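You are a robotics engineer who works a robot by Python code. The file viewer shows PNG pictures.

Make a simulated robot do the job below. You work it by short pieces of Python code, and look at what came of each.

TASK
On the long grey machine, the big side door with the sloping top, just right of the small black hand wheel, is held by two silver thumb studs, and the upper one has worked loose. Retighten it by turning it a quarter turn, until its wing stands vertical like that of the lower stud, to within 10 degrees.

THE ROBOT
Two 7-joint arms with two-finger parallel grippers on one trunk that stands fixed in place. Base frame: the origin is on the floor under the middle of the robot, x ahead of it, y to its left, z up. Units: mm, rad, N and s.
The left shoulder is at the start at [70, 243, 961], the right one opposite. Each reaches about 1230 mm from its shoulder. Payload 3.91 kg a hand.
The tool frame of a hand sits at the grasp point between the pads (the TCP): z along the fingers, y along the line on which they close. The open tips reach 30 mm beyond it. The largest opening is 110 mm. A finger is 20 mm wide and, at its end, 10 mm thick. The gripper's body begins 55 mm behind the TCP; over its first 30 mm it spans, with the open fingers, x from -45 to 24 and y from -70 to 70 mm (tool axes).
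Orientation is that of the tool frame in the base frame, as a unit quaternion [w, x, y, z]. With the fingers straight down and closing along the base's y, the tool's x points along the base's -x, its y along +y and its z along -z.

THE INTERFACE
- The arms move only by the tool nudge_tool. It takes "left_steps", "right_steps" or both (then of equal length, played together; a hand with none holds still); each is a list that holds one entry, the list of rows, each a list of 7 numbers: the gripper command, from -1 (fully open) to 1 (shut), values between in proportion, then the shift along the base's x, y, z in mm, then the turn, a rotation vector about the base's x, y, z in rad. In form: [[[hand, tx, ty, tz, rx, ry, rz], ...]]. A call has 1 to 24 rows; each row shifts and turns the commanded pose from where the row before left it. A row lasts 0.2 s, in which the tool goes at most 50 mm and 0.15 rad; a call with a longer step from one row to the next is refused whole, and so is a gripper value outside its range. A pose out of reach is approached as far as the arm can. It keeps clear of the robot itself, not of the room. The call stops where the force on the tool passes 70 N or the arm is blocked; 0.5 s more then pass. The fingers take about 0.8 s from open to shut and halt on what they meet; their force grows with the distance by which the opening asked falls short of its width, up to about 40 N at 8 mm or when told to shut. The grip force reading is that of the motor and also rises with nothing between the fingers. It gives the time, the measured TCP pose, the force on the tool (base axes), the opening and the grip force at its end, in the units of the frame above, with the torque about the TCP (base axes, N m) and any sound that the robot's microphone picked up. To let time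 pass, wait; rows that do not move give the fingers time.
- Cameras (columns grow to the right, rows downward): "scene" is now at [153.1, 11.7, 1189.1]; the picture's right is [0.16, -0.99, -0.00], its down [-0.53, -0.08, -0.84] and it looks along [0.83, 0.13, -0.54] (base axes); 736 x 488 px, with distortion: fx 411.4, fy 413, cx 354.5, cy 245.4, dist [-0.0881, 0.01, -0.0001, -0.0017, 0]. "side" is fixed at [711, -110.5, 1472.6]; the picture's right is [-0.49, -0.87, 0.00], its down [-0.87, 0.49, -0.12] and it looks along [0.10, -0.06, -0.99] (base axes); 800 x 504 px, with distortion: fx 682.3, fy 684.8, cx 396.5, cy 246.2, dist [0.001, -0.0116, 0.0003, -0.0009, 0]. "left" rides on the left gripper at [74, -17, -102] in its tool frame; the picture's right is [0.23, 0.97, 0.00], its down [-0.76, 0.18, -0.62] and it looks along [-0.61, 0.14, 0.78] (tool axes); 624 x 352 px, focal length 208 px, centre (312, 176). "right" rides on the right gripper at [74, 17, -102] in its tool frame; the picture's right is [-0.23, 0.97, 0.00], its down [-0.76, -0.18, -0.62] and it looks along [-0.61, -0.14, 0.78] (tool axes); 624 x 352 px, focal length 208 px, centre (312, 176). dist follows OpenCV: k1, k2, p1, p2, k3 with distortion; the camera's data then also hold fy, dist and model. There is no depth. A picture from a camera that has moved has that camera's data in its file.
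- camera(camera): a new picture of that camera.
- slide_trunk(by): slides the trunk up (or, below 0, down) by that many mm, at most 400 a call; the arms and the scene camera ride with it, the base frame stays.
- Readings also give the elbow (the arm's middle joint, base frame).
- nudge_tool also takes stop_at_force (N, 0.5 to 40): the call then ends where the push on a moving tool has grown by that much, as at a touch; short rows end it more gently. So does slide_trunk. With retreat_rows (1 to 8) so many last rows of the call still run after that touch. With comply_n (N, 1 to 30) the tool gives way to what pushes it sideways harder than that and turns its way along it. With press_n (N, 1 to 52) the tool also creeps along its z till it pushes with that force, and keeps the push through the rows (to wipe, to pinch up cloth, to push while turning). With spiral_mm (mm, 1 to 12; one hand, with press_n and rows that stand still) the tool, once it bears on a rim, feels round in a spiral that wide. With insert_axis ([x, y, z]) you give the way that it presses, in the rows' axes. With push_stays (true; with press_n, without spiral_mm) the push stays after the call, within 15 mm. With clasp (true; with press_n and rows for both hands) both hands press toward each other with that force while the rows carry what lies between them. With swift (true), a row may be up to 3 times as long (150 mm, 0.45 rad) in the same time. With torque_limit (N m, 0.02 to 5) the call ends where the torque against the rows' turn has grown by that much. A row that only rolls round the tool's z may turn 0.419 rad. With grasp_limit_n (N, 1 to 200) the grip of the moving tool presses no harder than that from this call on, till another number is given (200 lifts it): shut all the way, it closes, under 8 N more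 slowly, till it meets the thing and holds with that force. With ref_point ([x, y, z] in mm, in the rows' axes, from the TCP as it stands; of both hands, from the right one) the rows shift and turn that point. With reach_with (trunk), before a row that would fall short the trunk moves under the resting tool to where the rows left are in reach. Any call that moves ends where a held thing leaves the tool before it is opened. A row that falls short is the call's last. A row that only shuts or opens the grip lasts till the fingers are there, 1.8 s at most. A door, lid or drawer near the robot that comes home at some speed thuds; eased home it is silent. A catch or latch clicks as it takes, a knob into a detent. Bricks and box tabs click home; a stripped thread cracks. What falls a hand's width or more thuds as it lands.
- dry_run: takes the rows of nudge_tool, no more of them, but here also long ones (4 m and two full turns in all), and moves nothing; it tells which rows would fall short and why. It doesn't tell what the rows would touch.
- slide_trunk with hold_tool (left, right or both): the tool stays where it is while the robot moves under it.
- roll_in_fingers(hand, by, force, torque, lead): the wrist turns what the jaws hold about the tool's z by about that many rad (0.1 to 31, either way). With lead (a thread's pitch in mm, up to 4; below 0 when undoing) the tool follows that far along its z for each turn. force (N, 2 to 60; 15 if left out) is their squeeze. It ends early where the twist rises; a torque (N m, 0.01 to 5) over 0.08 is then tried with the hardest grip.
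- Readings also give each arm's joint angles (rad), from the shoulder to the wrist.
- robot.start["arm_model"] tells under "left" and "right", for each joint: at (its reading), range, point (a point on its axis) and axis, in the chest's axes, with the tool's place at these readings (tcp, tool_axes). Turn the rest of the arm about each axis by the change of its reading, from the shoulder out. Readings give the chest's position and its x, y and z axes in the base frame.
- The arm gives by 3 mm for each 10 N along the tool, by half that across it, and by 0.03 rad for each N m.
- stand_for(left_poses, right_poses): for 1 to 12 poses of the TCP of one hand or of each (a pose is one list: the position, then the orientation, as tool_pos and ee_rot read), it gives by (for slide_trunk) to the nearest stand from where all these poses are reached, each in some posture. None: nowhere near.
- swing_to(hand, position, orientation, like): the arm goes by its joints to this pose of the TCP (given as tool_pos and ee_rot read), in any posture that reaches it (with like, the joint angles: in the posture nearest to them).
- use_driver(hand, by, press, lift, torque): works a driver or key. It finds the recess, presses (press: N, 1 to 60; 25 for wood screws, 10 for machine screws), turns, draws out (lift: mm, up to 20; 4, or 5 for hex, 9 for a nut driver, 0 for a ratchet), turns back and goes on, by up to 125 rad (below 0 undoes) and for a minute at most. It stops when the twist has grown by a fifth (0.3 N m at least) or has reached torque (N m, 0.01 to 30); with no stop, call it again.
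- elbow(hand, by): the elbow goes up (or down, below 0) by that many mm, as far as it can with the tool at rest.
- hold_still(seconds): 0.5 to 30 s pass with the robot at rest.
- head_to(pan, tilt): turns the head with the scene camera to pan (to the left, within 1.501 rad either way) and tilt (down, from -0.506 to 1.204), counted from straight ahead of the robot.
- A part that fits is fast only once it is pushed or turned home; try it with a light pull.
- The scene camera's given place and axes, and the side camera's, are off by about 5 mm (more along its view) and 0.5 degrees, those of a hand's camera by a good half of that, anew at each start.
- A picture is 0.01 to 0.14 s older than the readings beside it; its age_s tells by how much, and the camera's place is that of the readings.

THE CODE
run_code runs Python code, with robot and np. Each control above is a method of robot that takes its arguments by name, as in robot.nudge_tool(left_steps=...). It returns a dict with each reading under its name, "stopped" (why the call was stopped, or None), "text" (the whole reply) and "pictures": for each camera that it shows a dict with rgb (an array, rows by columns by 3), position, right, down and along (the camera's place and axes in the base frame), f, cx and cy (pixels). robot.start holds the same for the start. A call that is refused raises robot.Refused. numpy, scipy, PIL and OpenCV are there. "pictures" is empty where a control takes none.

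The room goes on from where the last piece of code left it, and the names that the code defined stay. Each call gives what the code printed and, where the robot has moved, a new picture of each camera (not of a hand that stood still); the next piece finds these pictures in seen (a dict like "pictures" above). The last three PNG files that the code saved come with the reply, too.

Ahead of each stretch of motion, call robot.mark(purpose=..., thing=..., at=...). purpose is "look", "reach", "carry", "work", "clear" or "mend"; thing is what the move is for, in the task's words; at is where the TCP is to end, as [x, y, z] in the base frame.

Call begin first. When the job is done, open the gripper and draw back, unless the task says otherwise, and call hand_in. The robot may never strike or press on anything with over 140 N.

Request:
begin()

```text
The code runs in /workdir/runs/start0.
time_s: 0.0
left_tool_pos: [837.5, 120.6, 808.1]
left_ee_rot: [0.0, 0.001, 1.0, 0.001]
left_contact_force: [-0.5, -0.3, 0.0]
left_wrist_torque: [-0.03, 0.0, 0.02]
left_finger_gap: 110.0
left_gripper_force: 0.1
left_joint angles: [1.194, 0.494, -0.927, 1.63, 1.225, -2.016, 0.946]
left_elbow: [535.4, 470.8, 800.2]
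right_tool_pos: [739.5, -490.5, 814.7]
right_ee_rot: [-0.001, 0.0, 1.0, 0.0]
right_contact_force: [-0.7, 0.2, -0.7]
right_wrist_torque: [0.01, -0.01, -0.01]
right_finger_gap: 110.0
right_gripper_force: 0.0
right_joint angles: [0.92, 1.031, -0.593, 1.799, 1.318, -2.009, 0.55]
right_elbow: [324.5, -698.1, 807.7]
trunk travel left (down, up): [-406.0, 534.0]
chest position: [10.3, -2.0, 959.8]
chest axes: [[1.0, -0.0004, -0.0098], [0.0004, 1.0, 0.0023], [0.0098, -0.0023, 0.9999]]
head pan, tilt: [0.157, 0.56]
at 0 s; pictures: scene, right, left, side
```

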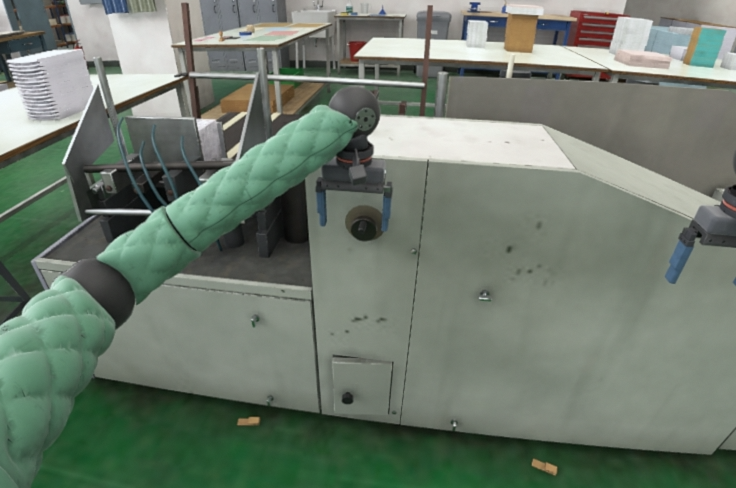

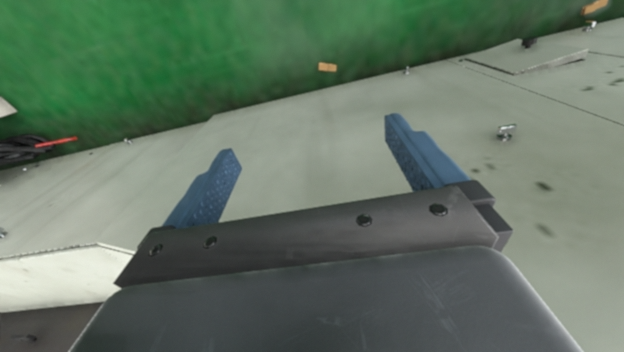

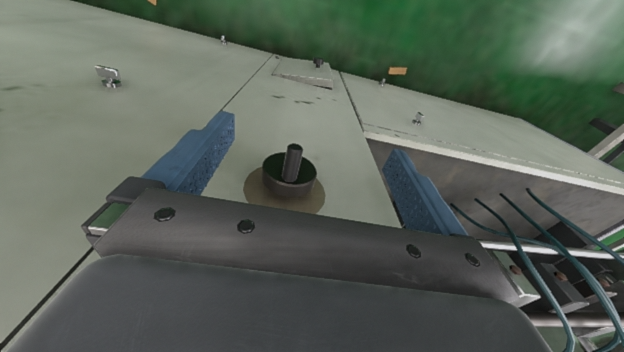

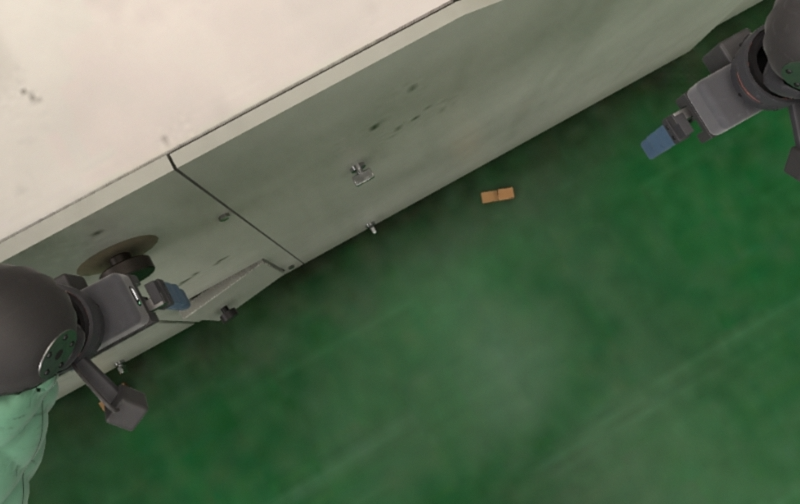

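```python
import cv2, json
from PIL import Image
S=robot.start
print(S.keys())
for k,p in S['pictures'].items():
    print(k,{a:(b if a!='rgb' else b.shape) for a,b in p.items()})
print(json.dumps(S['arm_model'],default=lambda o:np.array(o).tolist()))
def crop(p,c,r,s,name):
    im=p['rgb']
    x,y=c
    a=np.array(Image.fromarray(im).crop((x-r,y-r,x+r,y+r)).resize((2*r*s,2*r*s),Image.BICUBIC))
    return a
P=S['pictures']
ims=[crop(P['scene'],(485,296),20,12,''),crop(P['side'],(361,173),20,12,''),crop(P['left'],(108,76),20,12,''),crop(P['right'],(506,132),20,12,'')]
Image.fromarray(np.vstack([np.hstack(ims[:2]),np.hstack(ims[2:])])).save('a.png')
ims=[crop(P['scene'],(454,425),20,12,''),crop(P['side'],(372,228),20,12,''),crop(P['left'],(223,40),20,12,''),crop(P['right'],(407,70),20,12,'')]
Image.fromarray(np.vstack([np.hstack(ims[:2]),np.hstack(ims[2:])])).save('b.png')
Image.fromarray(P['scene']['rgb']).resize((1472,976),Image.BICUBIC).save('c.png')
```

```text
dict_keys(['stopped', 'text', 'time_s', 'left_tool_pos', 'left_ee_rot', 'left_contact_force', 'left_wrist_torque', 'left_finger_gap', 'left_gripper_force', 'left_joint angles', 'left_elbow', 'right_tool_pos', 'right_ee_rot', 'right_contact_force', 'right_wrist_torque', 'right_finger_gap', 'right_gripper_force', 'right_joint angles', 'right_elbow', 'trunk travel left (down, up)', 'chest position', 'chest axes', 'head pan, tilt', 'pictures', 'arm_model'])
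scene {'position': array([ 153.1,   11.7, 1189.1]), 'right': array([ 0.1561, -0.9877, -0.0038]), 'down': array([-0.5338, -0.0811, -0.8417]), 'along': array([ 0.8311,  0.1334, -0.5399]), 'f': 411.4, 'cx': 354.5, 'cy': 245.4, 'fy': 413.0, 'dist': array([-0.0881,  0.01  , -0.0001, -0.0017,  0.    ]), 'model': 'radial', 'age_s': 0.052, 'rgb': (488, 736, 3)}
right {'position': array([ 665.5, -474.1,  916.2]), 'right': array([2.280e-01, 9.737e-01, 4.000e-04]), 'down': array([ 0.7617, -0.1787,  0.6228]), 'along': array([ 0.6064, -0.1416, -0.7824]), 'f': 207.5, 'cx': 312.0, 'cy': 176.0, 'age_s': 0.033, 'rgb': (352, 624, 3)}
left {'position': array([762.6, 104.6, 912.5]), 'right': array([-0.2257,  0.9742,  0.0014]), 'down': array([0.7622, 0.1757, 0.6231]), 'along': array([ 0.6068,  0.1418, -0.7822]), 'f': 207.5, 'cx': 312.0, 'cy': 176.0, 'age_s': 0.052, 'rgb': (352, 624, 3)}
side {'position': array([ 711. , -110.5, 1472.6]), 'right': array([-0.4889, -0.8724,  0.    ]), 'down': array([-0.8663,  0.4854, -0.1179]), 'along': array([ 0.1028, -0.0576, -0.993 ]), 'f': 682.3, 'cx': 396.5, 'cy': 246.2, 'fy': 684.8, 'dist': array([ 0.001 , -0.0116,  0.0003, -0.0009,  0.    ]), 'model': 'radial', 'age_s': 0.05, 'rgb': (504, 800, 3)}
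{"left": {"at": [1.19346, 0.49445, -0.92764, 1.63014, 1.2247, -2.01638, 0.94562], "range": [[-1.15192, 2.96706], [-0.40143, 2.56563], [-2.56563, 2.56563], [0.03491, 2.51327], [-2.86234, 2.86234], [-2.00713, 2.00713], [-3.00197, 3.00197]], "point": [[60.5, 158.1, 1.0], [60.5, 244.7, 0.8], [193.8, 321.6, -50.7], [525.9, 474.8, -155.1], [640.7, 374.2, -95.1], [817.3, 126.3, 55.2], [818.3, 126.2, 0.2]], "axis": [[0.0, -1.0, 0.0023], [0.3593, 0.0022, 0.9332], [-0.8215, -0.4738, 0.3174], [-0.0219, -0.5299, -0.8478], [-0.5202, 0.7302, -0.443], [-0.8106, -0.5855, -0.0133], [-0.0187, 0.0031, 0.9998]], "slides": [false, false, false, false, false, false, false], "tcp": [820.8, 125.8, -134.7], "tool_axes": [[-0.9998, -0.0003, -0.0186], [-0.0003, 1.0, -0.0031], [0.0187, -0.0031, -0.9998]]}, "right": {"at": [0.92031, 1.03079, -0.59306, 1.79874, 1.31772, -2.00957, 0.54943], "range": [[-1.15192, 2.96706], [-0.40143, 2.56563], [-2.56563, 2.56563], [0.03491, 2.51327], [-2.86234, 2.86234], [-2.00713, 2.00713], [-3.00197, 3.00197]], "point": [[60.5, -153.6, 1.7], [60.5, -240.3, 1.9], [127.4, -379.5, -47.6], [316.1, -693.8, -149.2], [460.4, -646.6, -87.3], [719.8, -485.4, 61.0], [720.8, -485.7, 6.1]], "axis": [[0.0, -1.0, 0.0023], [-0.5977, -0.0018, -0.8017], [0.4122, -0.8584, -0.3053], [-0.2362, -0.4243, 0.8742], [0.764, 0.4748, 0.4369], [0.5221, -0.8527, 0.0136], [0.0186, -0.0046, -0.9998]], "slides": [false, false, false, false, false, false, false], "tcp": [723.3, -486.3, -128.9], "tool_axes": [[-0.9998, -0.0001, -0.0186], [0.0, 1.0, -0.0046], [0.0186, -0.0046, -0.9998]]}}
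at 0 s; pictures: a.png, b.png, c.png
```

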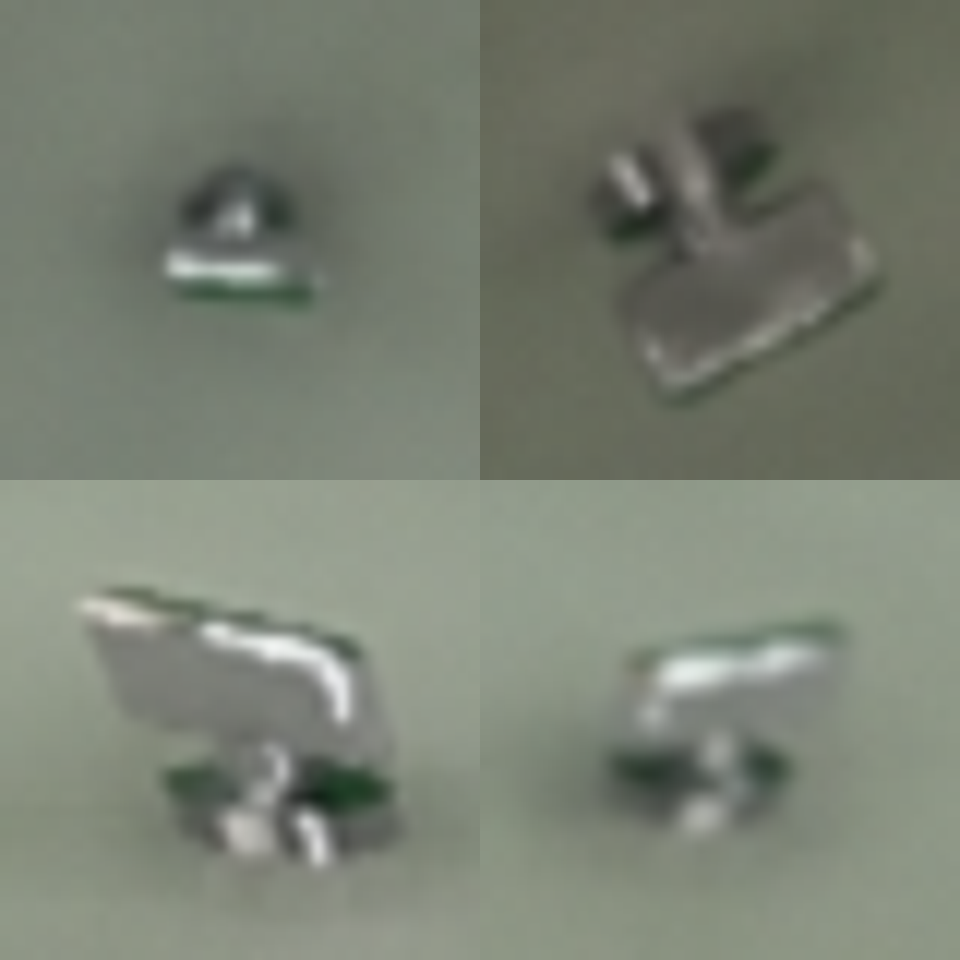

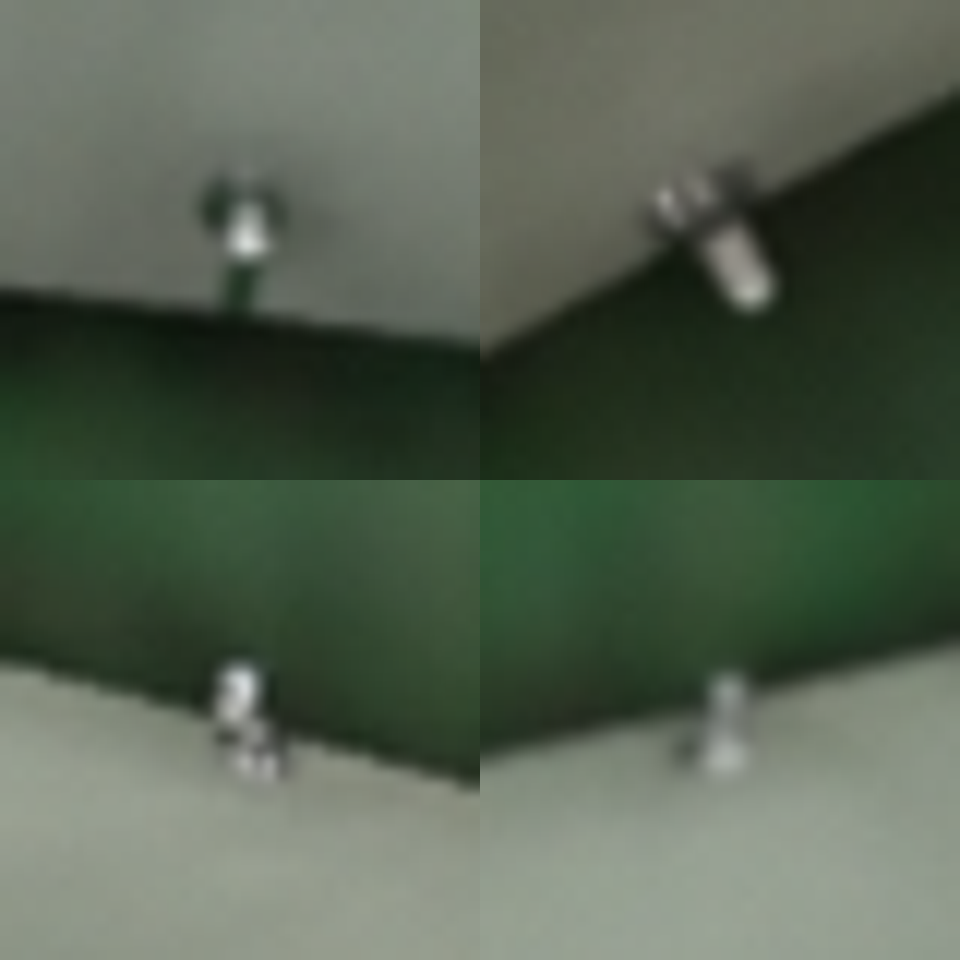

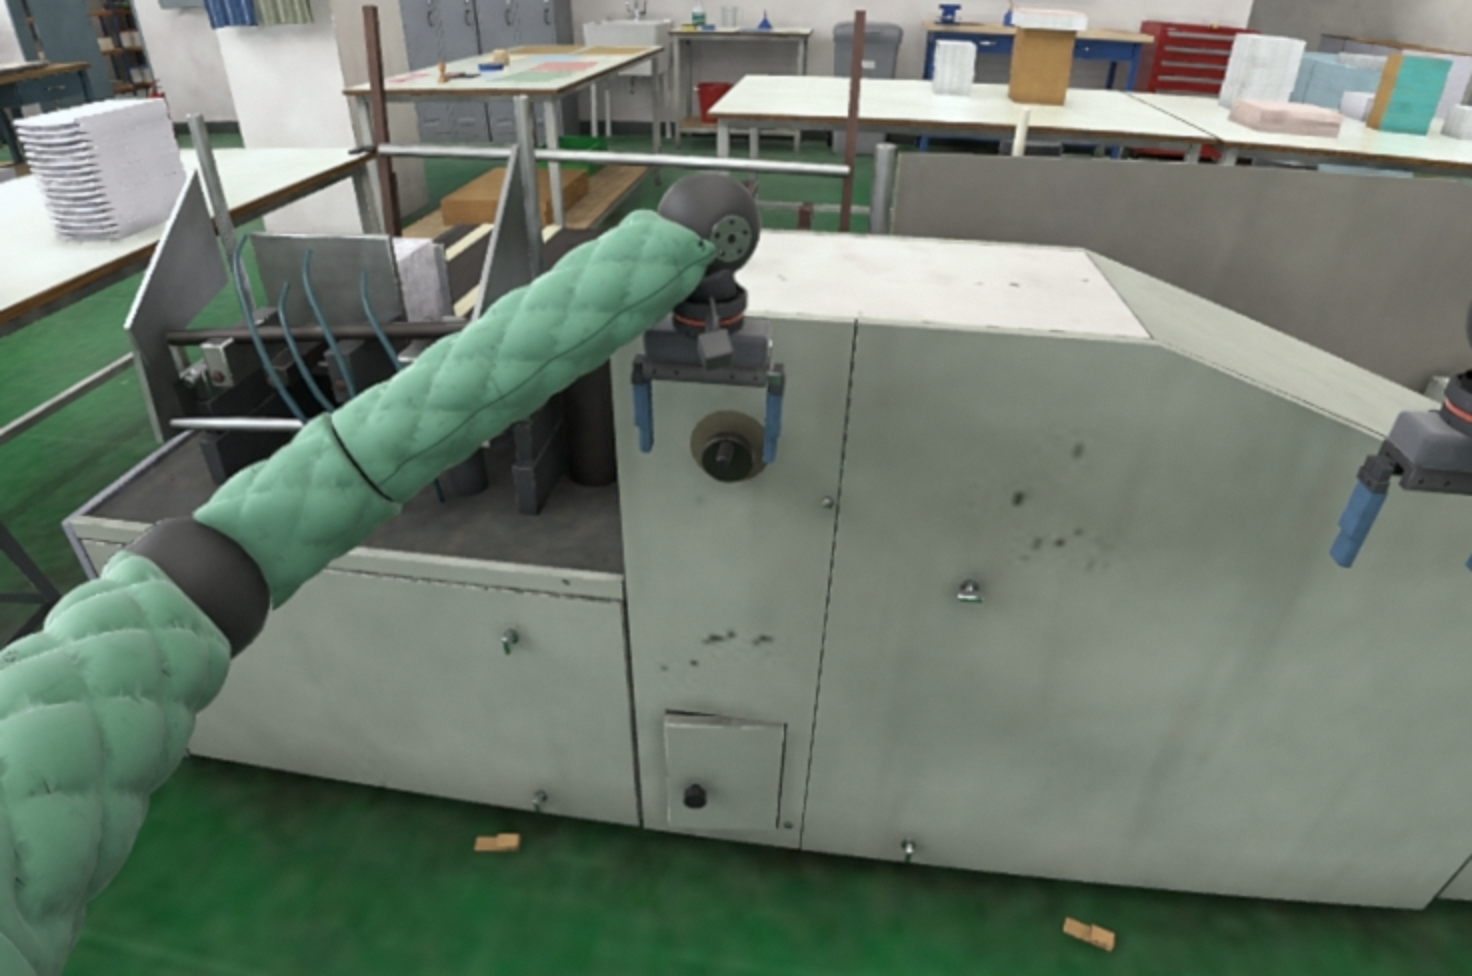

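```python
from scipy.spatial.transform import Rotation as Rot
def ray(p,u,v):
    fx=p['f'];fy=p.get('fy',fx)
    K=np.array([[fx,0,p['cx']],[0,fy,p['cy']],[0,0,1.]])
    d=np.array(p.get('dist',np.zeros(5)),float)
    n=cv2.undistortPoints(np.array([[[u,v]]],float),K,d)[0,0]
    r=n[0]*np.array(p['right'])+n[1]*np.array(p['down'])+np.array(p['along'])
    return np.array(p['position'],float),r/np.linalg.norm(r)
def proj(p,X):
    X=np.atleast_2d(np.array(X,float))-p['position']
    c=np.stack([X@p['right'],X@p['down'],X@p['along']],1)
    fx=p['f'];fy=p.get('fy',fx)
    K=np.array([[fx,0,p['cx']],[0,fy,p['cy']],[0,0,1.]])
    d=np.array(p.get('dist',np.zeros(5)),float)
    return cv2.projectPoints(c,np.zeros(3),np.zeros(3),K,d)[0][:,0]
def tri(obs):
    A=np.zeros((3,3));b=np.zeros(3)
    rs=[ray(p,*uv) for p,uv in obs]
    for it in range(3):
        A=np.zeros((3,3));b=np.zeros(3)
        for o,r in rs:
            w=1 if it==0 else 1/(np.linalg.norm(X-o)*0.008+3)**2
            M=(np.eye(3)-np.outer(r,r))*w;A+=M;b+=M@o
        X=np.linalg.solve(A,b)
    return X,[np.round(proj(p,X)[0]-uv,1).tolist() for p,uv in obs]
def cp(c,u,v,r=20,s=12): return (c[0]-r+u/s-0.5,c[1]-r+v/s-0.5)
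cs={'scene':(485,296),'side':(361,173),'left':(108,76),'right':(506,132)}
def T(**k): 
    return tri([(P[n],cp(cs[n],*uv)) for n,uv in k.items()])
print('outer +y corner',T(scene=(168,275),side=(185,400),left=(362,170),right=(368,150)))
print('outer -y corner',T(scene=(318,287),side=(408,278),left=(76,118),right=(148,185)))
print('base',T(scene=(238,205),side=(198,155),left=(290,345),right=(215,320)))
print('wing centre',T(scene=(241,262),side=(268,292),left=(240,205),right=(238,208)))
cs={'scene':(454,425),'side':(372,228),'left':(223,40),'right':(407,70)}
print('lower base',T(scene=(243,205),side=(215,190),left=(255,285),right=(240,280)))
print('lower tip',T(scene=(240,280),side=(278,305),left=(238,185),right=(248,195)))
# other door points
print('screw',tri([(P['scene'],(413,251)),(P['side'],(224,217))]))
print('door top corner',tri([(P['scene'],(428,159.5)),(P['side'],(169,154))]))
print('door bottom corner',tri([(P['scene'],(400.5,424)),(P['side'],(303,263)),(P['left'],(274,54)),(P['right'],(447,59))]))
print('spot',tri([(P['scene'],(509,249)),(P['side'],(376,126)),(P['right'],(544,186))]))
print('spot2',tri([(P['scene'],(538.5,225)),(P['side'],(411,88)),(P['right'],(545,230))]))
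print('bottom right',tri([(P['scene'],(712,454)),(P['right'],(212,115))]))
```

```text
outer +y corner (array([ 897.71726123, -157.90717007,  576.91857157]), [[1.5, 5.0], [3.2, 0.9], [0.7, 3.5], [2.9, -0.2]])
outer -y corner (array([ 897.57111017, -187.37310718,  577.76963964]), [[2.1, 4.9], [3.9, 0.4], [1.7, 2.9], [2.9, 0.6]])
base (array([ 921.39206163, -172.6453152 ,  578.38043512]), [[1.2, 4.2], [3.1, 0.5], [0.6, 3.2], [2.3, -0.4]])
wing centre (array([ 904.42161171, -172.90155078,  576.94709389]), [[1.8, 4.7], [3.7, 0.2], [1.3, 2.9], [2.9, 0.3]])
lower base (array([ 920.75690928, -169.02620083,   77.5547548 ]), [[0.7, 3.4], [2.2, 0.7], [-0.4, 1.9], [1.4, -0.2]])
lower tip (array([ 896.14783972, -169.37592479,   83.121277  ]), [[1.6, 3.3], [2.8, 1.0], [0.1, 2.0], [1.6, 0.0]])
screw (array([920.04076473,   3.07374723, 688.61212104]), [[0.4, 0.1], [-0.7, 0.3]])
door top corner (array([937.09520573, -10.99087838, 894.88736013]), [[0.3, 0.1], [-0.5, 0.2]])
door bottom corner (array([921.59388022,  -5.91453071,  30.79006213]), [[-0.8, 3.2], [1.9, 1.3], [-1.0, 1.4], [1.4, 0.2]])
spot (array([ 925.42280153, -203.20284162,  701.85267487]), [[0.3, 3.5], [-0.1, -0.6], [1.5, 1.6]])
spot2 (array([ 927.157373  , -250.38258495,  765.23193448]), [[-0.4, 3.4], [0.7, -2.3], [1.9, 1.3]])
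bottom right (array([ 910.33158428, -965.20649331,   57.83106663]), [[4.5, 1.5], [1.4, 0.3]])
at 0 s; pictures: none, as the robot has not moved
```

```python
def onz(p,uv,z):
    o,r=ray(p,*uv);return o+r*(z-o[2])/r[2]
def onx(p,uv,x):
    o,r=ray(p,*uv);return o+r*(x-o[0])/r[0]
for n,a,b,z in [('side',(0,241),(455,1),890),('side',(303,263),(640,79),35),('scene',(400.5,424),(712,454),35),('right',(212,115),(447,59),35),('left',(274,54),(100,6),35)]:
    A=onz(P[n],a,z);B=onz(P[n],b,z);d=B-A
    print(n,A.round(),B.round(),np.degrees(np.arctan(d[0]/d[1])).round(2))
print('wheel handle',tri([(P['scene'],(362,229)),(P['left'],(295,147))]))
def q2R(q): return Rot.from_quat([q[1],q[2],q[3],q[0]])
def R2q(R):
    q=R.as_quat();return [q[3],q[0],q[1],q[2]]
def path(p0,R0,p1,R1,n,g0,g1,ease=True):
    t=np.linspace(0,1,n+1)
    s=(0.5*(3*t**2-2*t**3)+0.5*t) if ease else t
    rv=(R1*R0.inv()).as_rotvec();d=np.array(p1,float)-np.array(p0,float)
    return [[float(g0+(g1-g0)*s[i+1])]+(d*(s[i+1]-s[i])).tolist()+(rv*(s[i+1]-s[i])).tolist() for i in range(n)]
RA=Rot.from_matrix(np.array([[0,-1,0],[0,0,-1],[1,0,0]],float).T)
RB=Rot.from_matrix(np.array([[0,1,0],[0,0,1],[1,0,0]],float).T)
p0=np.array(S['right_tool_pos']);R0=q2R(S['right_ee_rot'])
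for R1 in (RA,RB):
    rows=path(p0,R0,[810,-172,578],R1,19,-1,0.4)+[[0.4,70,0,0,0,0,0],[1,0,0,0,0.8,0,0],[1,0,0,0,0.8,0,0],[0,-100,0,0,0,0,0]]
    r=robot.dry_run(right_steps=[rows]);print(r['text'])
```

```text
side [942. 151. 890.] [ 938. -298.  890.] 0.46
side [925.  -4.  35.] [ 920. -838.   35.] 0.41
scene [931.  -8.  35.] [ 930. -973.   35.] 0.05
right [ 914. -984.   35.] [918. -13.  35.] 0.24
left [915.  -2.  35.] [ 907. -572.   35.] 0.84
wheel handle (array([841.07838814, 109.74389033, 781.16015949]), [[-1.3, 0.1], [-0.7, -0.0]])
every row is in reach
right hand would fall short: row 22, 23 (row 22: the arm would meet the robot's body; short by 0.0 mm and 0.122 rad; another posture of the arm reaches the last pose; with reach_with the robot looks for a place from which the rows are in reach)
at 0 s; pictures: scene, side
```

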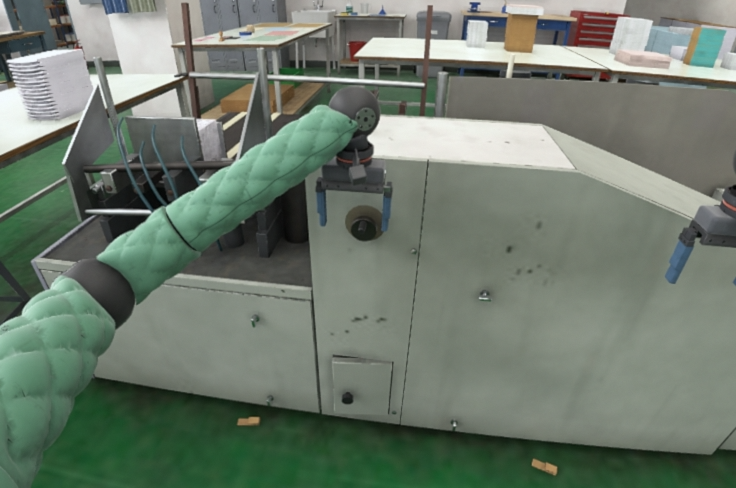

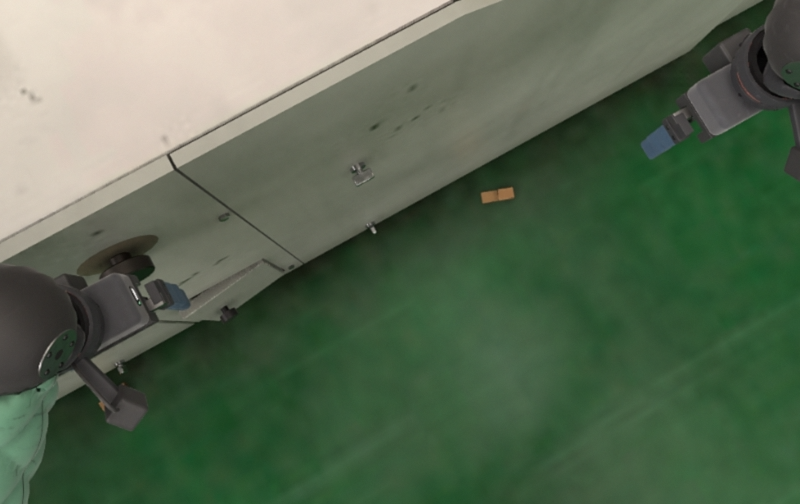

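```python
robot.mark(purpose="reach",thing="upper thumb stud",at=[825,-172,578])
rows=path(p0,R0,[825,-172,578],RA,19,-1,0.4)
r=robot.nudge_tool(right_steps=[rows]);print(r['text'])
r1=r
Image.fromarray(r['pictures']['right']['rgb']).resize((1872,1056),Image.BICUBIC).save('a.png')
```

```text
time_s: 5.4
left_tool_pos: [837.1, 121.1, 807.9]
left_ee_rot: [0.0, 0.001, 1.0, 0.001]
left_contact_force: [-0.2, 0.8, -0.6]
left_wrist_torque: [0.0, 0.01, 0.02]
left_finger_gap: 110.0
left_gripper_force: 0.1
left_joint angles: [1.194, 0.492, -0.929, 1.63, 1.223, -2.018, 0.948]
left_elbow: [533.6, 470.4, 801.9]
right_tool_pos: [823.6, -170.6, 579.6]
right_ee_rot: [-0.5, 0.502, -0.499, 0.499]
right_contact_force: [-0.1, 0.2, 0.5]
right_wrist_torque: [-0.01, -0.02, 0.02]
right_finger_gap: 32.1
right_gripper_force: 0.0
right_joint angles: [0.911, 0.78, -1.484, 1.878, -0.674, -1.147, 0.239]
right_elbow: [397.8, -598.3, 709.9]
right joints allow a turn about the tool's z of: [4.538, -3.84]
trunk travel left (down, up): [-406.0, 534.0]
chest position: [10.0, -1.3, 960.5]
chest axes: [[1.0, 0.0, -0.01], [0.0, 1.0, 0.0008], [0.01, -0.0008, 0.9999]]
head pan, tilt: [0.157, 0.56]
Traceback (most recent call last):
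  File "code4", line 6, in <module>
    Image.fromarray(r['pictures']['right']['rgb']).resize((1872,1056),Image.BICUBIC).save('a.png')
                    ~~~~~~~~~~~~~^^^^^^^^^
KeyError: 'right'
at 5 s; pictures: scene, right, side
```

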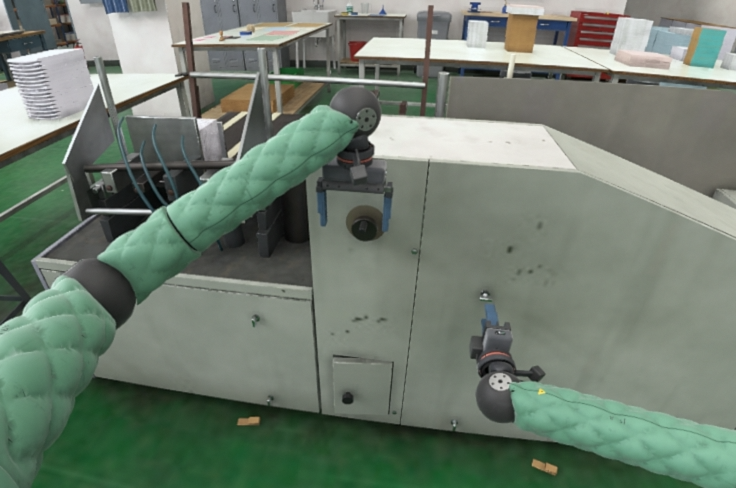

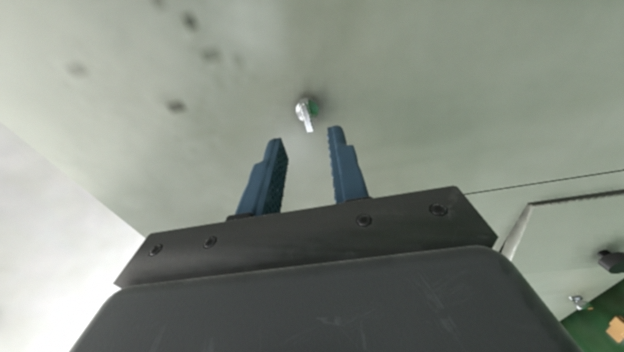

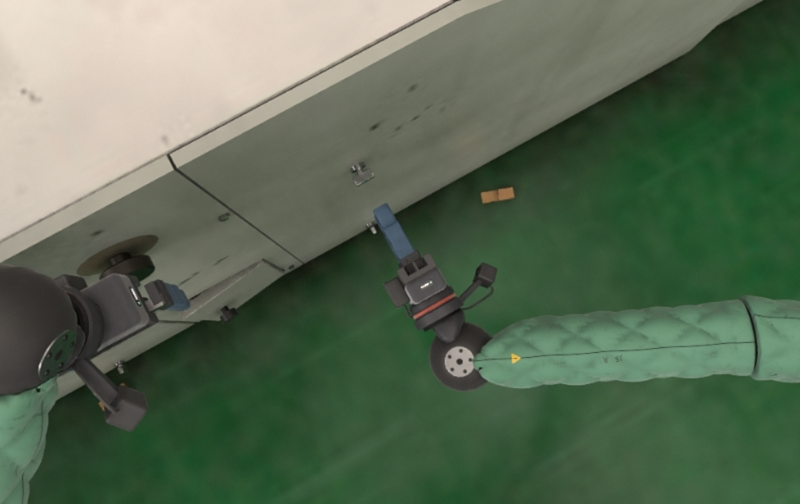

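```python
Q=dict(seen)
for k,p in Q.items():
    print(k,{a:(b if a!='rgb' else b.shape) for a,b in p.items() if a in('position','right','down','along')})
Image.fromarray(crop(Q['right'],(306,125),50,10,'')).save('a.png')
Image.fromarray(crop(Q['side'],(375,195),50,10,'')).save('b.png')
Image.fromarray(crop(Q['scene'],(488,308),25,20,'')).save('c.png')
pt=np.array(r1['right_tool_pos']);Rt=q2R(r1['right_ee_rot'])
def inv_cp(c,uv,r,s): return ((uv+0.5-np.array(c)+r)*s).round()
for sx in(-10,10):
  for sy in(-26,-16,16,26):
    X=pt+Rt.apply([sx,sy,30])
    print(sx,sy,X.round(1),inv_cp((306,125),proj(Q['right'],X)[0],50,10),inv_cp((375,195),proj(Q['side'],X)[0],50,10),inv_cp((488,308),proj(Q['scene'],X)[0],25,20))
for X in ([897.7,-158,577],[897.7,-187.4,577],[921,-172.6,578]):
    print(X,inv_cp((306,125),proj(Q['right'],X)[0],50,10),inv_cp((375,195),proj(Q['side'],X)[0],50,10),inv_cp((488,308),proj(Q['scene'],X)[0],25,20))
```

```text
scene {'position': array([ 153.3,   13.5, 1189.2]), 'right': array([ 0.1565, -0.9877, -0.0024]), 'down': array([-0.5339, -0.0826, -0.8415]), 'along': array([ 0.8309,  0.133 , -0.5402])}
right {'position': array([ 721.9, -245. ,  562.2]), 'right': array([-0.0019,  0.2289, -0.9734]), 'down': array([-0.6256,  0.7592,  0.1796]), 'along': array([0.7801, 0.6093, 0.1418])}
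left {'position': array([762.4, 105. , 912.4]), 'right': array([-0.2257,  0.9742,  0.0026]), 'down': array([0.7627, 0.175 , 0.6226]), 'along': array([ 0.6061,  0.1425, -0.7826])}
side {'position': array([ 711. , -110.5, 1472.6]), 'right': array([-0.4889, -0.8724,  0.    ]), 'down': array([-0.8663,  0.4854, -0.1179]), 'along': array([ 0.1028, -0.0576, -0.993 ])}
-10 -26 [ 853.6 -160.4  605.5] [267. 880.] [517. 662.] [468. 487.]
-10 -16 [ 853.6 -160.4  595.5] [391. 856.] [519. 675.] [452. 557.]
-10 16 [ 853.5 -160.5  563.5] [804. 773.] [527. 715.] [401. 777.]
-10 26 [ 853.5 -160.5  553.5] [939. 747.] [529. 727.] [386. 844.]
10 -26 [ 853.7 -180.4  605.6] [178. 656.] [652. 586.] [656. 503.]
10 -16 [ 853.7 -180.4  595.6] [311. 627.] [653. 600.] [638. 574.]
10 16 [ 853.6 -180.5  563.6] [757. 531.] [656. 643.] [584. 793.]
10 26 [ 853.6 -180.5  553.6] [903. 499.] [657. 656.] [568. 860.]
[897.7, -158, 577] [621. 570.] [347. 422.] [362. 421.]
[897.7, -187.4, 577] [546. 258.] [539. 316.] [623. 445.]
[921, -172.6, 578] [573. 328.] [358. 218.] [471. 295.]
at 5 s; pictures: a.png, b.png, c.png
```

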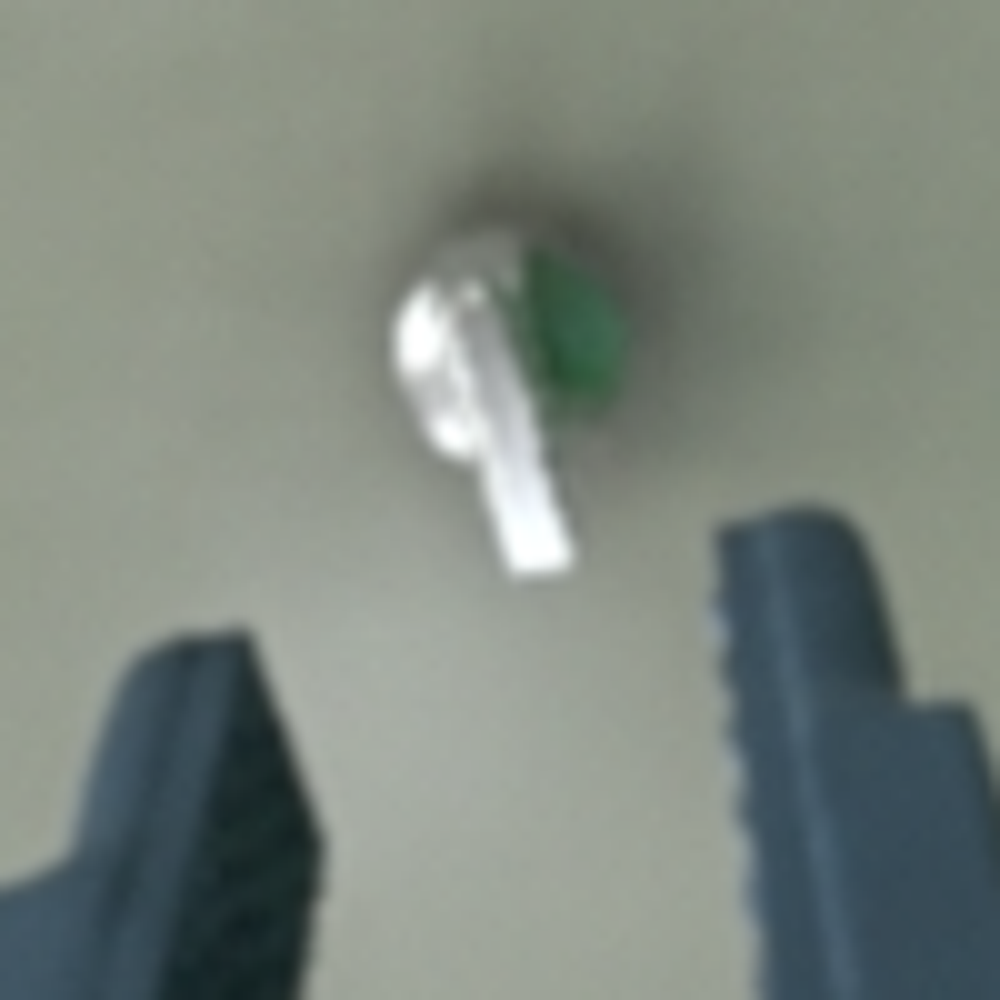

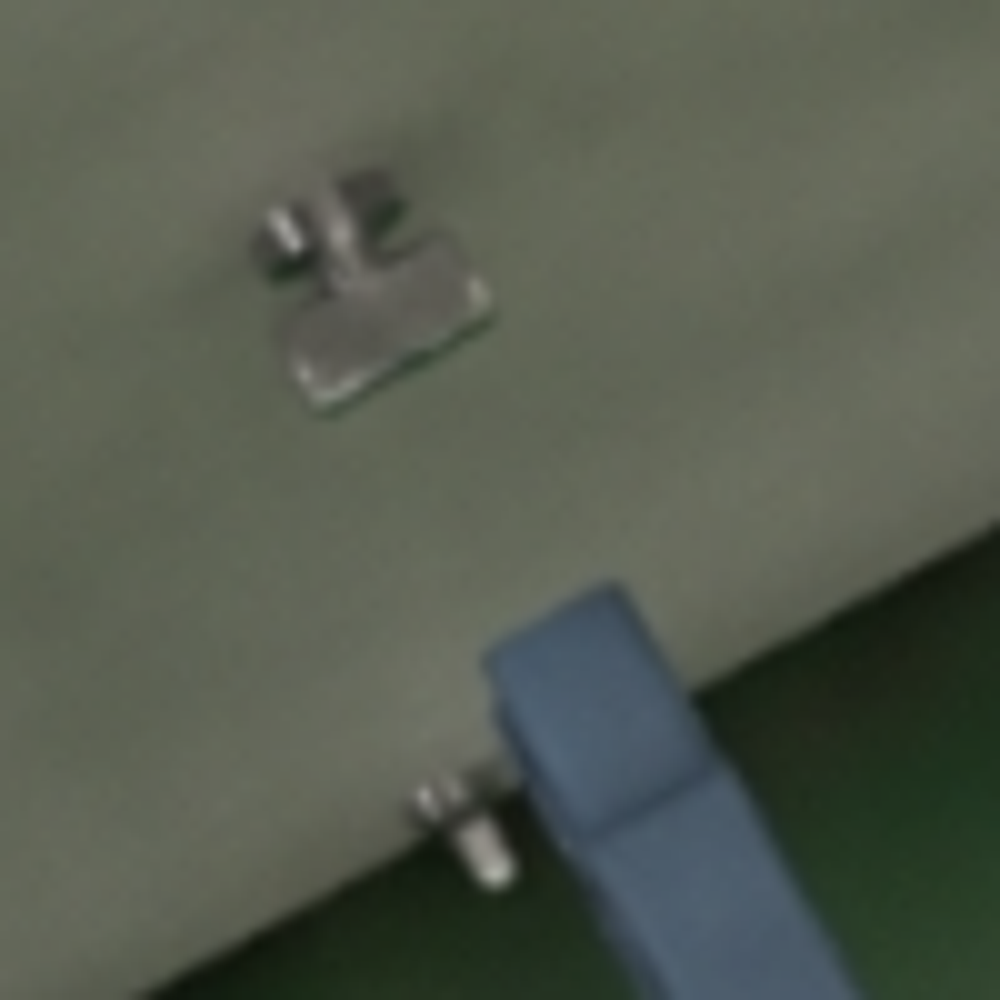

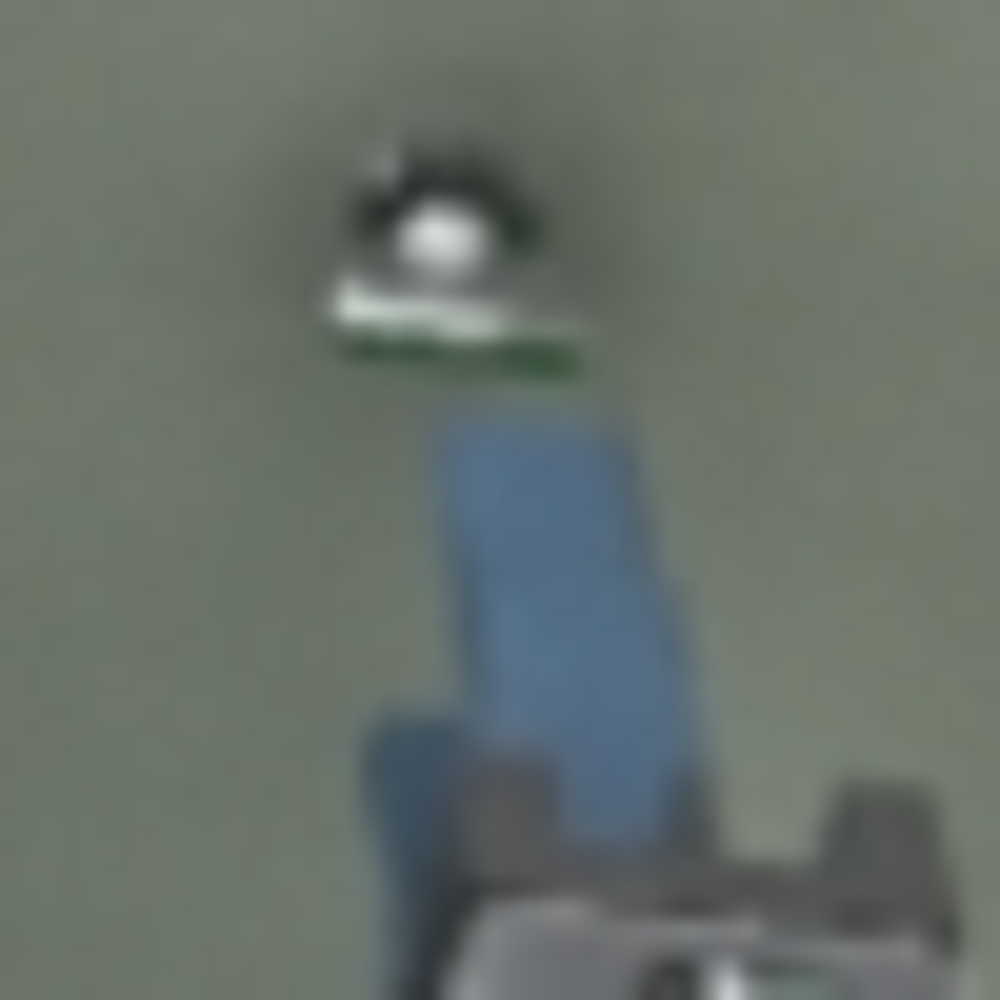

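```python
from scipy.optimize import least_squares
def adj(p,e):
    M=np.stack([p['right'],p['down'],p['along']],1)
    M2=M@Rot.from_rotvec(e[3:]).as_matrix()
    q=dict(p);q['position']=p['position']+M@e[:3];q['right'],q['down'],q['along']=M2.T
    return q
cR=lambda u,v:cp((306,125),u,v,50,10);cS=lambda u,v:cp((375,195),u,v,50,10);cC=lambda u,v:cp((488,308),u,v,25,20)
c0={'scene':(485,296),'side':(361,173),'left':(108,76),'right':(506,132)}
pl0=np.array(S['left_tool_pos']);Rl0=q2R(S['left_ee_rot'])
def res(x,show=False):
    E={n:x[6*i:6*i+6] for i,n in enumerate(['scene','side','left','right'])}
    C=x[24:27];w,ang,L,g=x[27:31]
    d=np.array([0,np.cos(ang),np.sin(ang)])*w/2
    A=C+d;B=C-d;Z=C+[L,0,0]
    F=lambda sx,sy:pt+Rt.apply([sx,sy+np.sign(sy)*g,30])
    O=[(Q,'right',F(10,-16),cR(245,628)),(Q,'right',F(10,16),cR(718,525)),(Q,'right',F(-10,-16),cR(325,845)),
       (Q,'side',F(-10,-22),cS(484,660)),(Q,'side',F(10,-22),cS(618,578)),
       (Q,'scene',F(-10,-24),cC(438,418)),(Q,'scene',F(10,-24),cC(632,428)),(Q,'scene',F(-10,16),cC(365,718)),
       (Q,'right',A,cR(543,575)),(Q,'right',B,cR(470,285)),(Q,'right',Z,cR(512,342)),
       (Q,'side',A,cS(322,418)),(Q,'side',B,cS(500,314)),(Q,'side',Z,cS(326,218)),
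       (Q,'scene',A,cC(332,330)),(Q,'scene',B,cC(584,355)),(Q,'scene',Z,cC(445,225)),
       (P,'left',A,cp(c0['left'],362,170)),(P,'left',B,cp(c0['left'],76,115)),(P,'left',Z,cp(c0['left'],285,325)),
       (P,'right',A,cp(c0['right'],368,150)),(P,'right',B,cp(c0['right'],148,185)),(P,'right',Z,cp(c0['right'],220,305)),
       (P,'right',p0+R0.apply([10,55+g,30]),(385,114)),(P,'right',p0+R0.apply([10,-55-g,30]),(231,148)),
       (P,'left',pl0+Rl0.apply([10,55+g,30]),(392,148)),(P,'left',pl0+Rl0.apply([10,-55-g,30]),(234,113))]
    out=[]
    for D,n,X,uv in O:
        e=proj(adj(D[n],E[n]),X)[0]-uv
        if show:print(n,e.round(1))
        out+=list(e/0.7)
    for n in E:
        k=1 if n in('scene','side') else 0.6
        out+=list(E[n][:3]/(4*k))+list(E[n][3:]/(0.008*k))
    out.append(g/1.0)
    return np.array(out)
x0=np.r_[np.zeros(24),897,-172,580,28,0,22,0]
sol=least_squares(res,x0,x_scale='jac');res(sol.x,True)
cov=np.linalg.inv(sol.jac.T@sol.jac)
print(sol.x[:24].reshape(4,6).round(3));print(sol.x[24:].round(3),np.sqrt(np.diag(cov))[24:].round(3))
EE={n:sol.x[6*i:6*i+6] for i,n in enumerate(['scene','side','left','right'])}
```

```text
right [-0.2 -0.3]
right [-0.5 -0.2]
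right [0.2 0.5]
side [-0.1 -0.4]
side [0.  0.2]
scene [-0.1 -0. ]
scene [-0.5  0.3]
scene [ 0.2 -0.4]
right [0.4 0.3]
right [-0.3 -0.3]
right [0.1 0.3]
side [-0.6 -0.2]
side [ 0.3 -0.1]
side [0.3 0.4]
scene [0.3 0.3]
scene [0.3 0.1]
scene [-0.1 -0.1]
left [-0.9  0.2]
left [ 0.7 -0.2]
left [0.  0.7]
right [ 0.1 -0.3]
right [0.5 0.3]
right [-0.8 -0.3]
right [0.7 0.3]
right [ 0.1 -0.3]
left [-0.2 -0.2]
left [ 0.1 -0.2]
[[ 4.410e-01  1.796e+00 -5.800e-02 -6.000e-03  3.000e-03  2.000e-03]
 [ 9.570e-01  1.280e-01  2.930e-01 -1.000e-03  4.000e-03  2.000e-03]
 [-2.680e+00 -1.055e+00  2.811e+00 -4.000e-03  0.000e+00 -7.000e-03]
 [ 3.869e+00  9.680e-01 -2.635e+00  0.000e+00  1.000e-03  0.000e+00]]
[ 8.96370e+02 -1.72309e+02  5.79926e+02  2.84750e+01 -6.00000e-03
  2.21300e+01  1.22200e+00] [0.659 0.439 0.399 0.583 0.025 0.674 0.301]
at 5 s; pictures: none, as the robot has not moved
```

```python
G=np.array([878.3,-172.3,579.9])
robot.mark(purpose="reach",thing="upper thumb stud",at=G.tolist())
start=(pt+np.array([825,-172,578]))/2
rows=path(start,RA,G,RA,6,0.4,0.62)
r=robot.nudge_tool(right_steps=[rows],stop_at_force=8);print(r['text'])
r2=r
a=robot.camera(camera='right')['pictures']['right'];b=robot.camera(camera='side')['pictures']['side']
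Image.fromarray(crop(a,(306,135),50,10,'')).save('a.png')
Image.fromarray(crop(b,(365,180),50,10,'')).save('b.png')
```

```text
time_s: 8.0
left_tool_pos: [837.2, 121.1, 807.9]
left_ee_rot: [0.0, 0.001, 1.0, 0.001]
left_contact_force: [0.2, 0.1, 0.8]
left_wrist_torque: [0.01, 0.0, -0.02]
left_finger_gap: 110.0
left_gripper_force: 0.0
left_joint angles: [1.194, 0.492, -0.929, 1.63, 1.223, -2.018, 0.948]
left_elbow: [535.0, 471.7, 799.7]
right_tool_pos: [876.3, -171.3, 581.7]
right_ee_rot: [0.5, -0.501, 0.502, -0.497]
right_contact_force: [-0.5, -0.6, -0.4]
right_wrist_torque: [-0.01, 0.01, -0.03]
right_finger_gap: 20.8
right_gripper_force: 0.1
right_joint angles: [0.946, 0.735, -1.468, 1.765, -0.648, -1.075, 0.255]
right_elbow: [417.2, -577.8, 718.0]
right joints allow a turn about the tool's z of: [4.538, -3.84]
trunk travel left (down, up): [-406.0, 534.0]
chest position: [10.3, -1.2, 960.7]
chest axes: [[0.9999, 0.0, -0.0103], [0.0, 1.0, 0.0007], [0.0103, -0.0007, 0.9999]]
head pan, tilt: [0.157, 0.56]
at 8 s; pictures: scene, right, side, a.png, b.png
```

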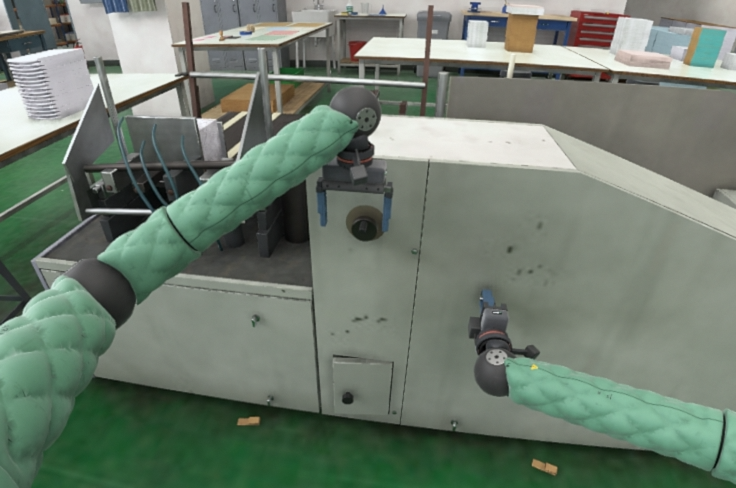

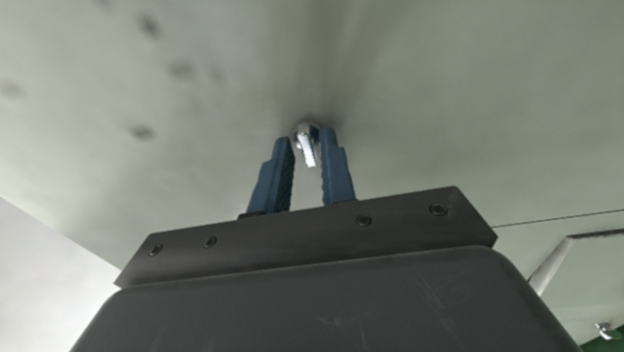

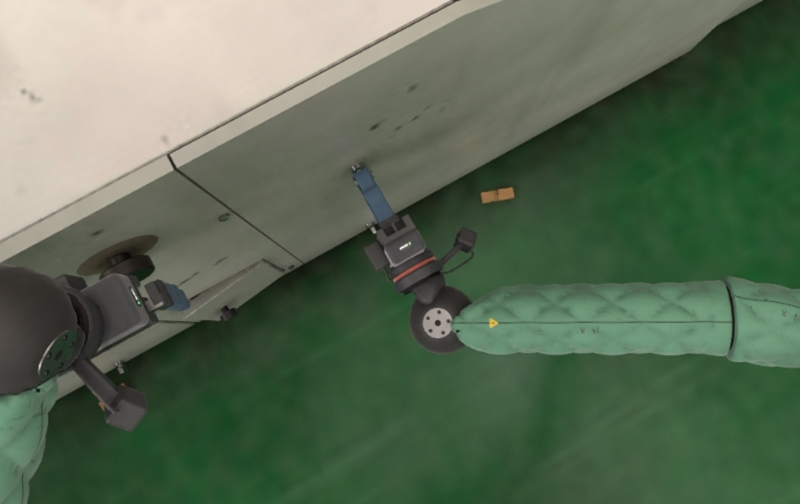

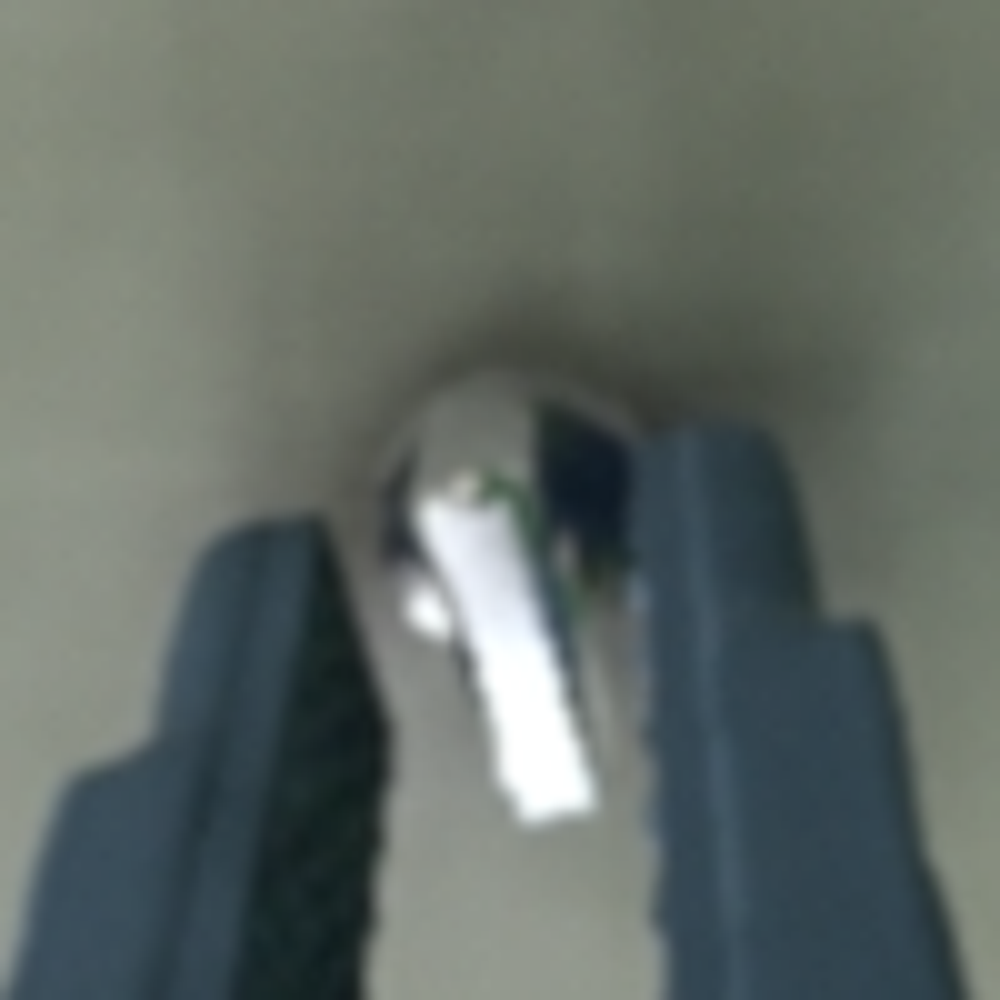

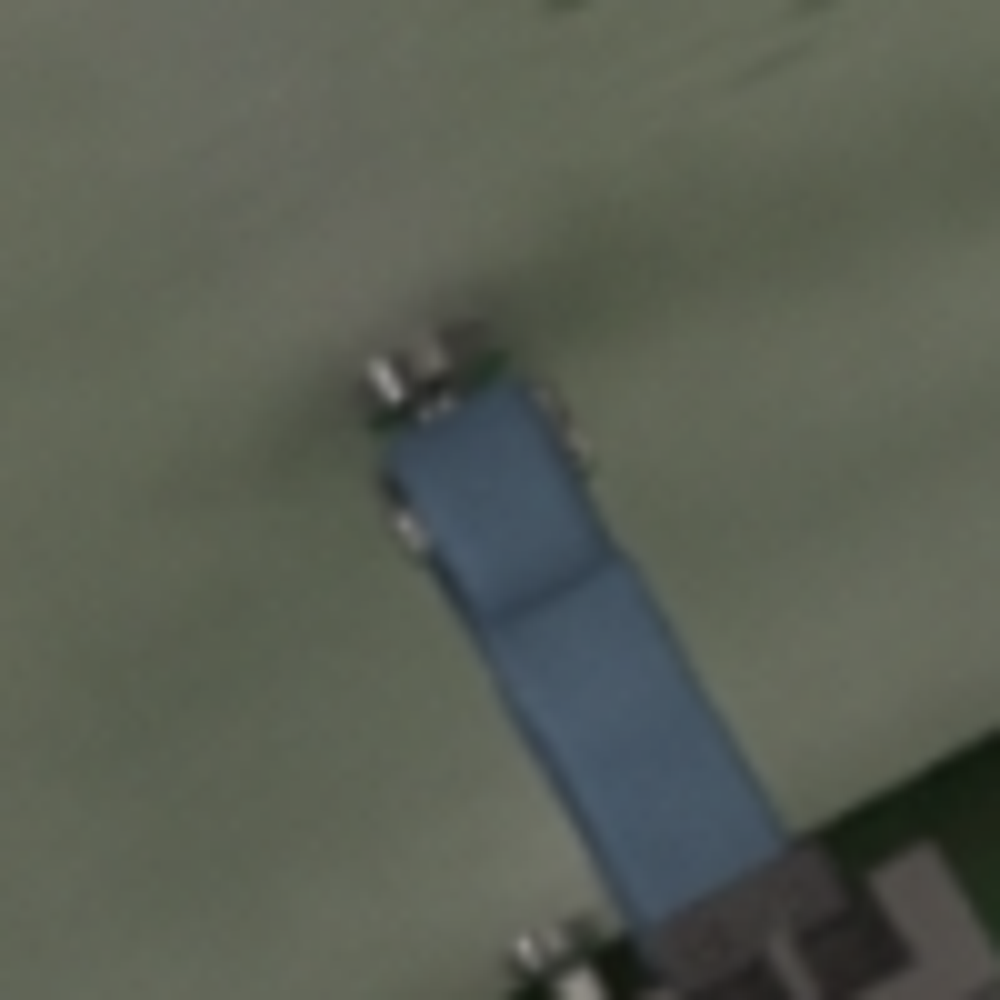

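```python
aa=adj(a,EE['right'])
p2=np.array(r2['right_tool_pos']);R2=q2R(r2['right_ee_rot'])
for sx,sy in((10,-11.6),(10,11.6),(-10,-11.6)):
    print(inv_cp((306,135),proj(aa,p2+R2.apply([sx,sy,30]))[0],50,10))
for uv in((558,815),(462,497)):
    print(onx(aa,cp((306,135),*uv,50,10),896.4))
print(p2+R2.apply([0,0,25]),(R2*RA.inv()).as_rotvec())
```

```text
[320. 516.]
[639. 448.]
[398. 744.]
[ 896.4        -158.81897622  581.05535999]
[ 896.4        -185.24202711  581.21219082]
[ 901.29950001 -171.2497007   581.5501021 ] [0.00399998 0.00599997 0.00199999]
at 8 s; pictures: none, as the robot has not moved
```

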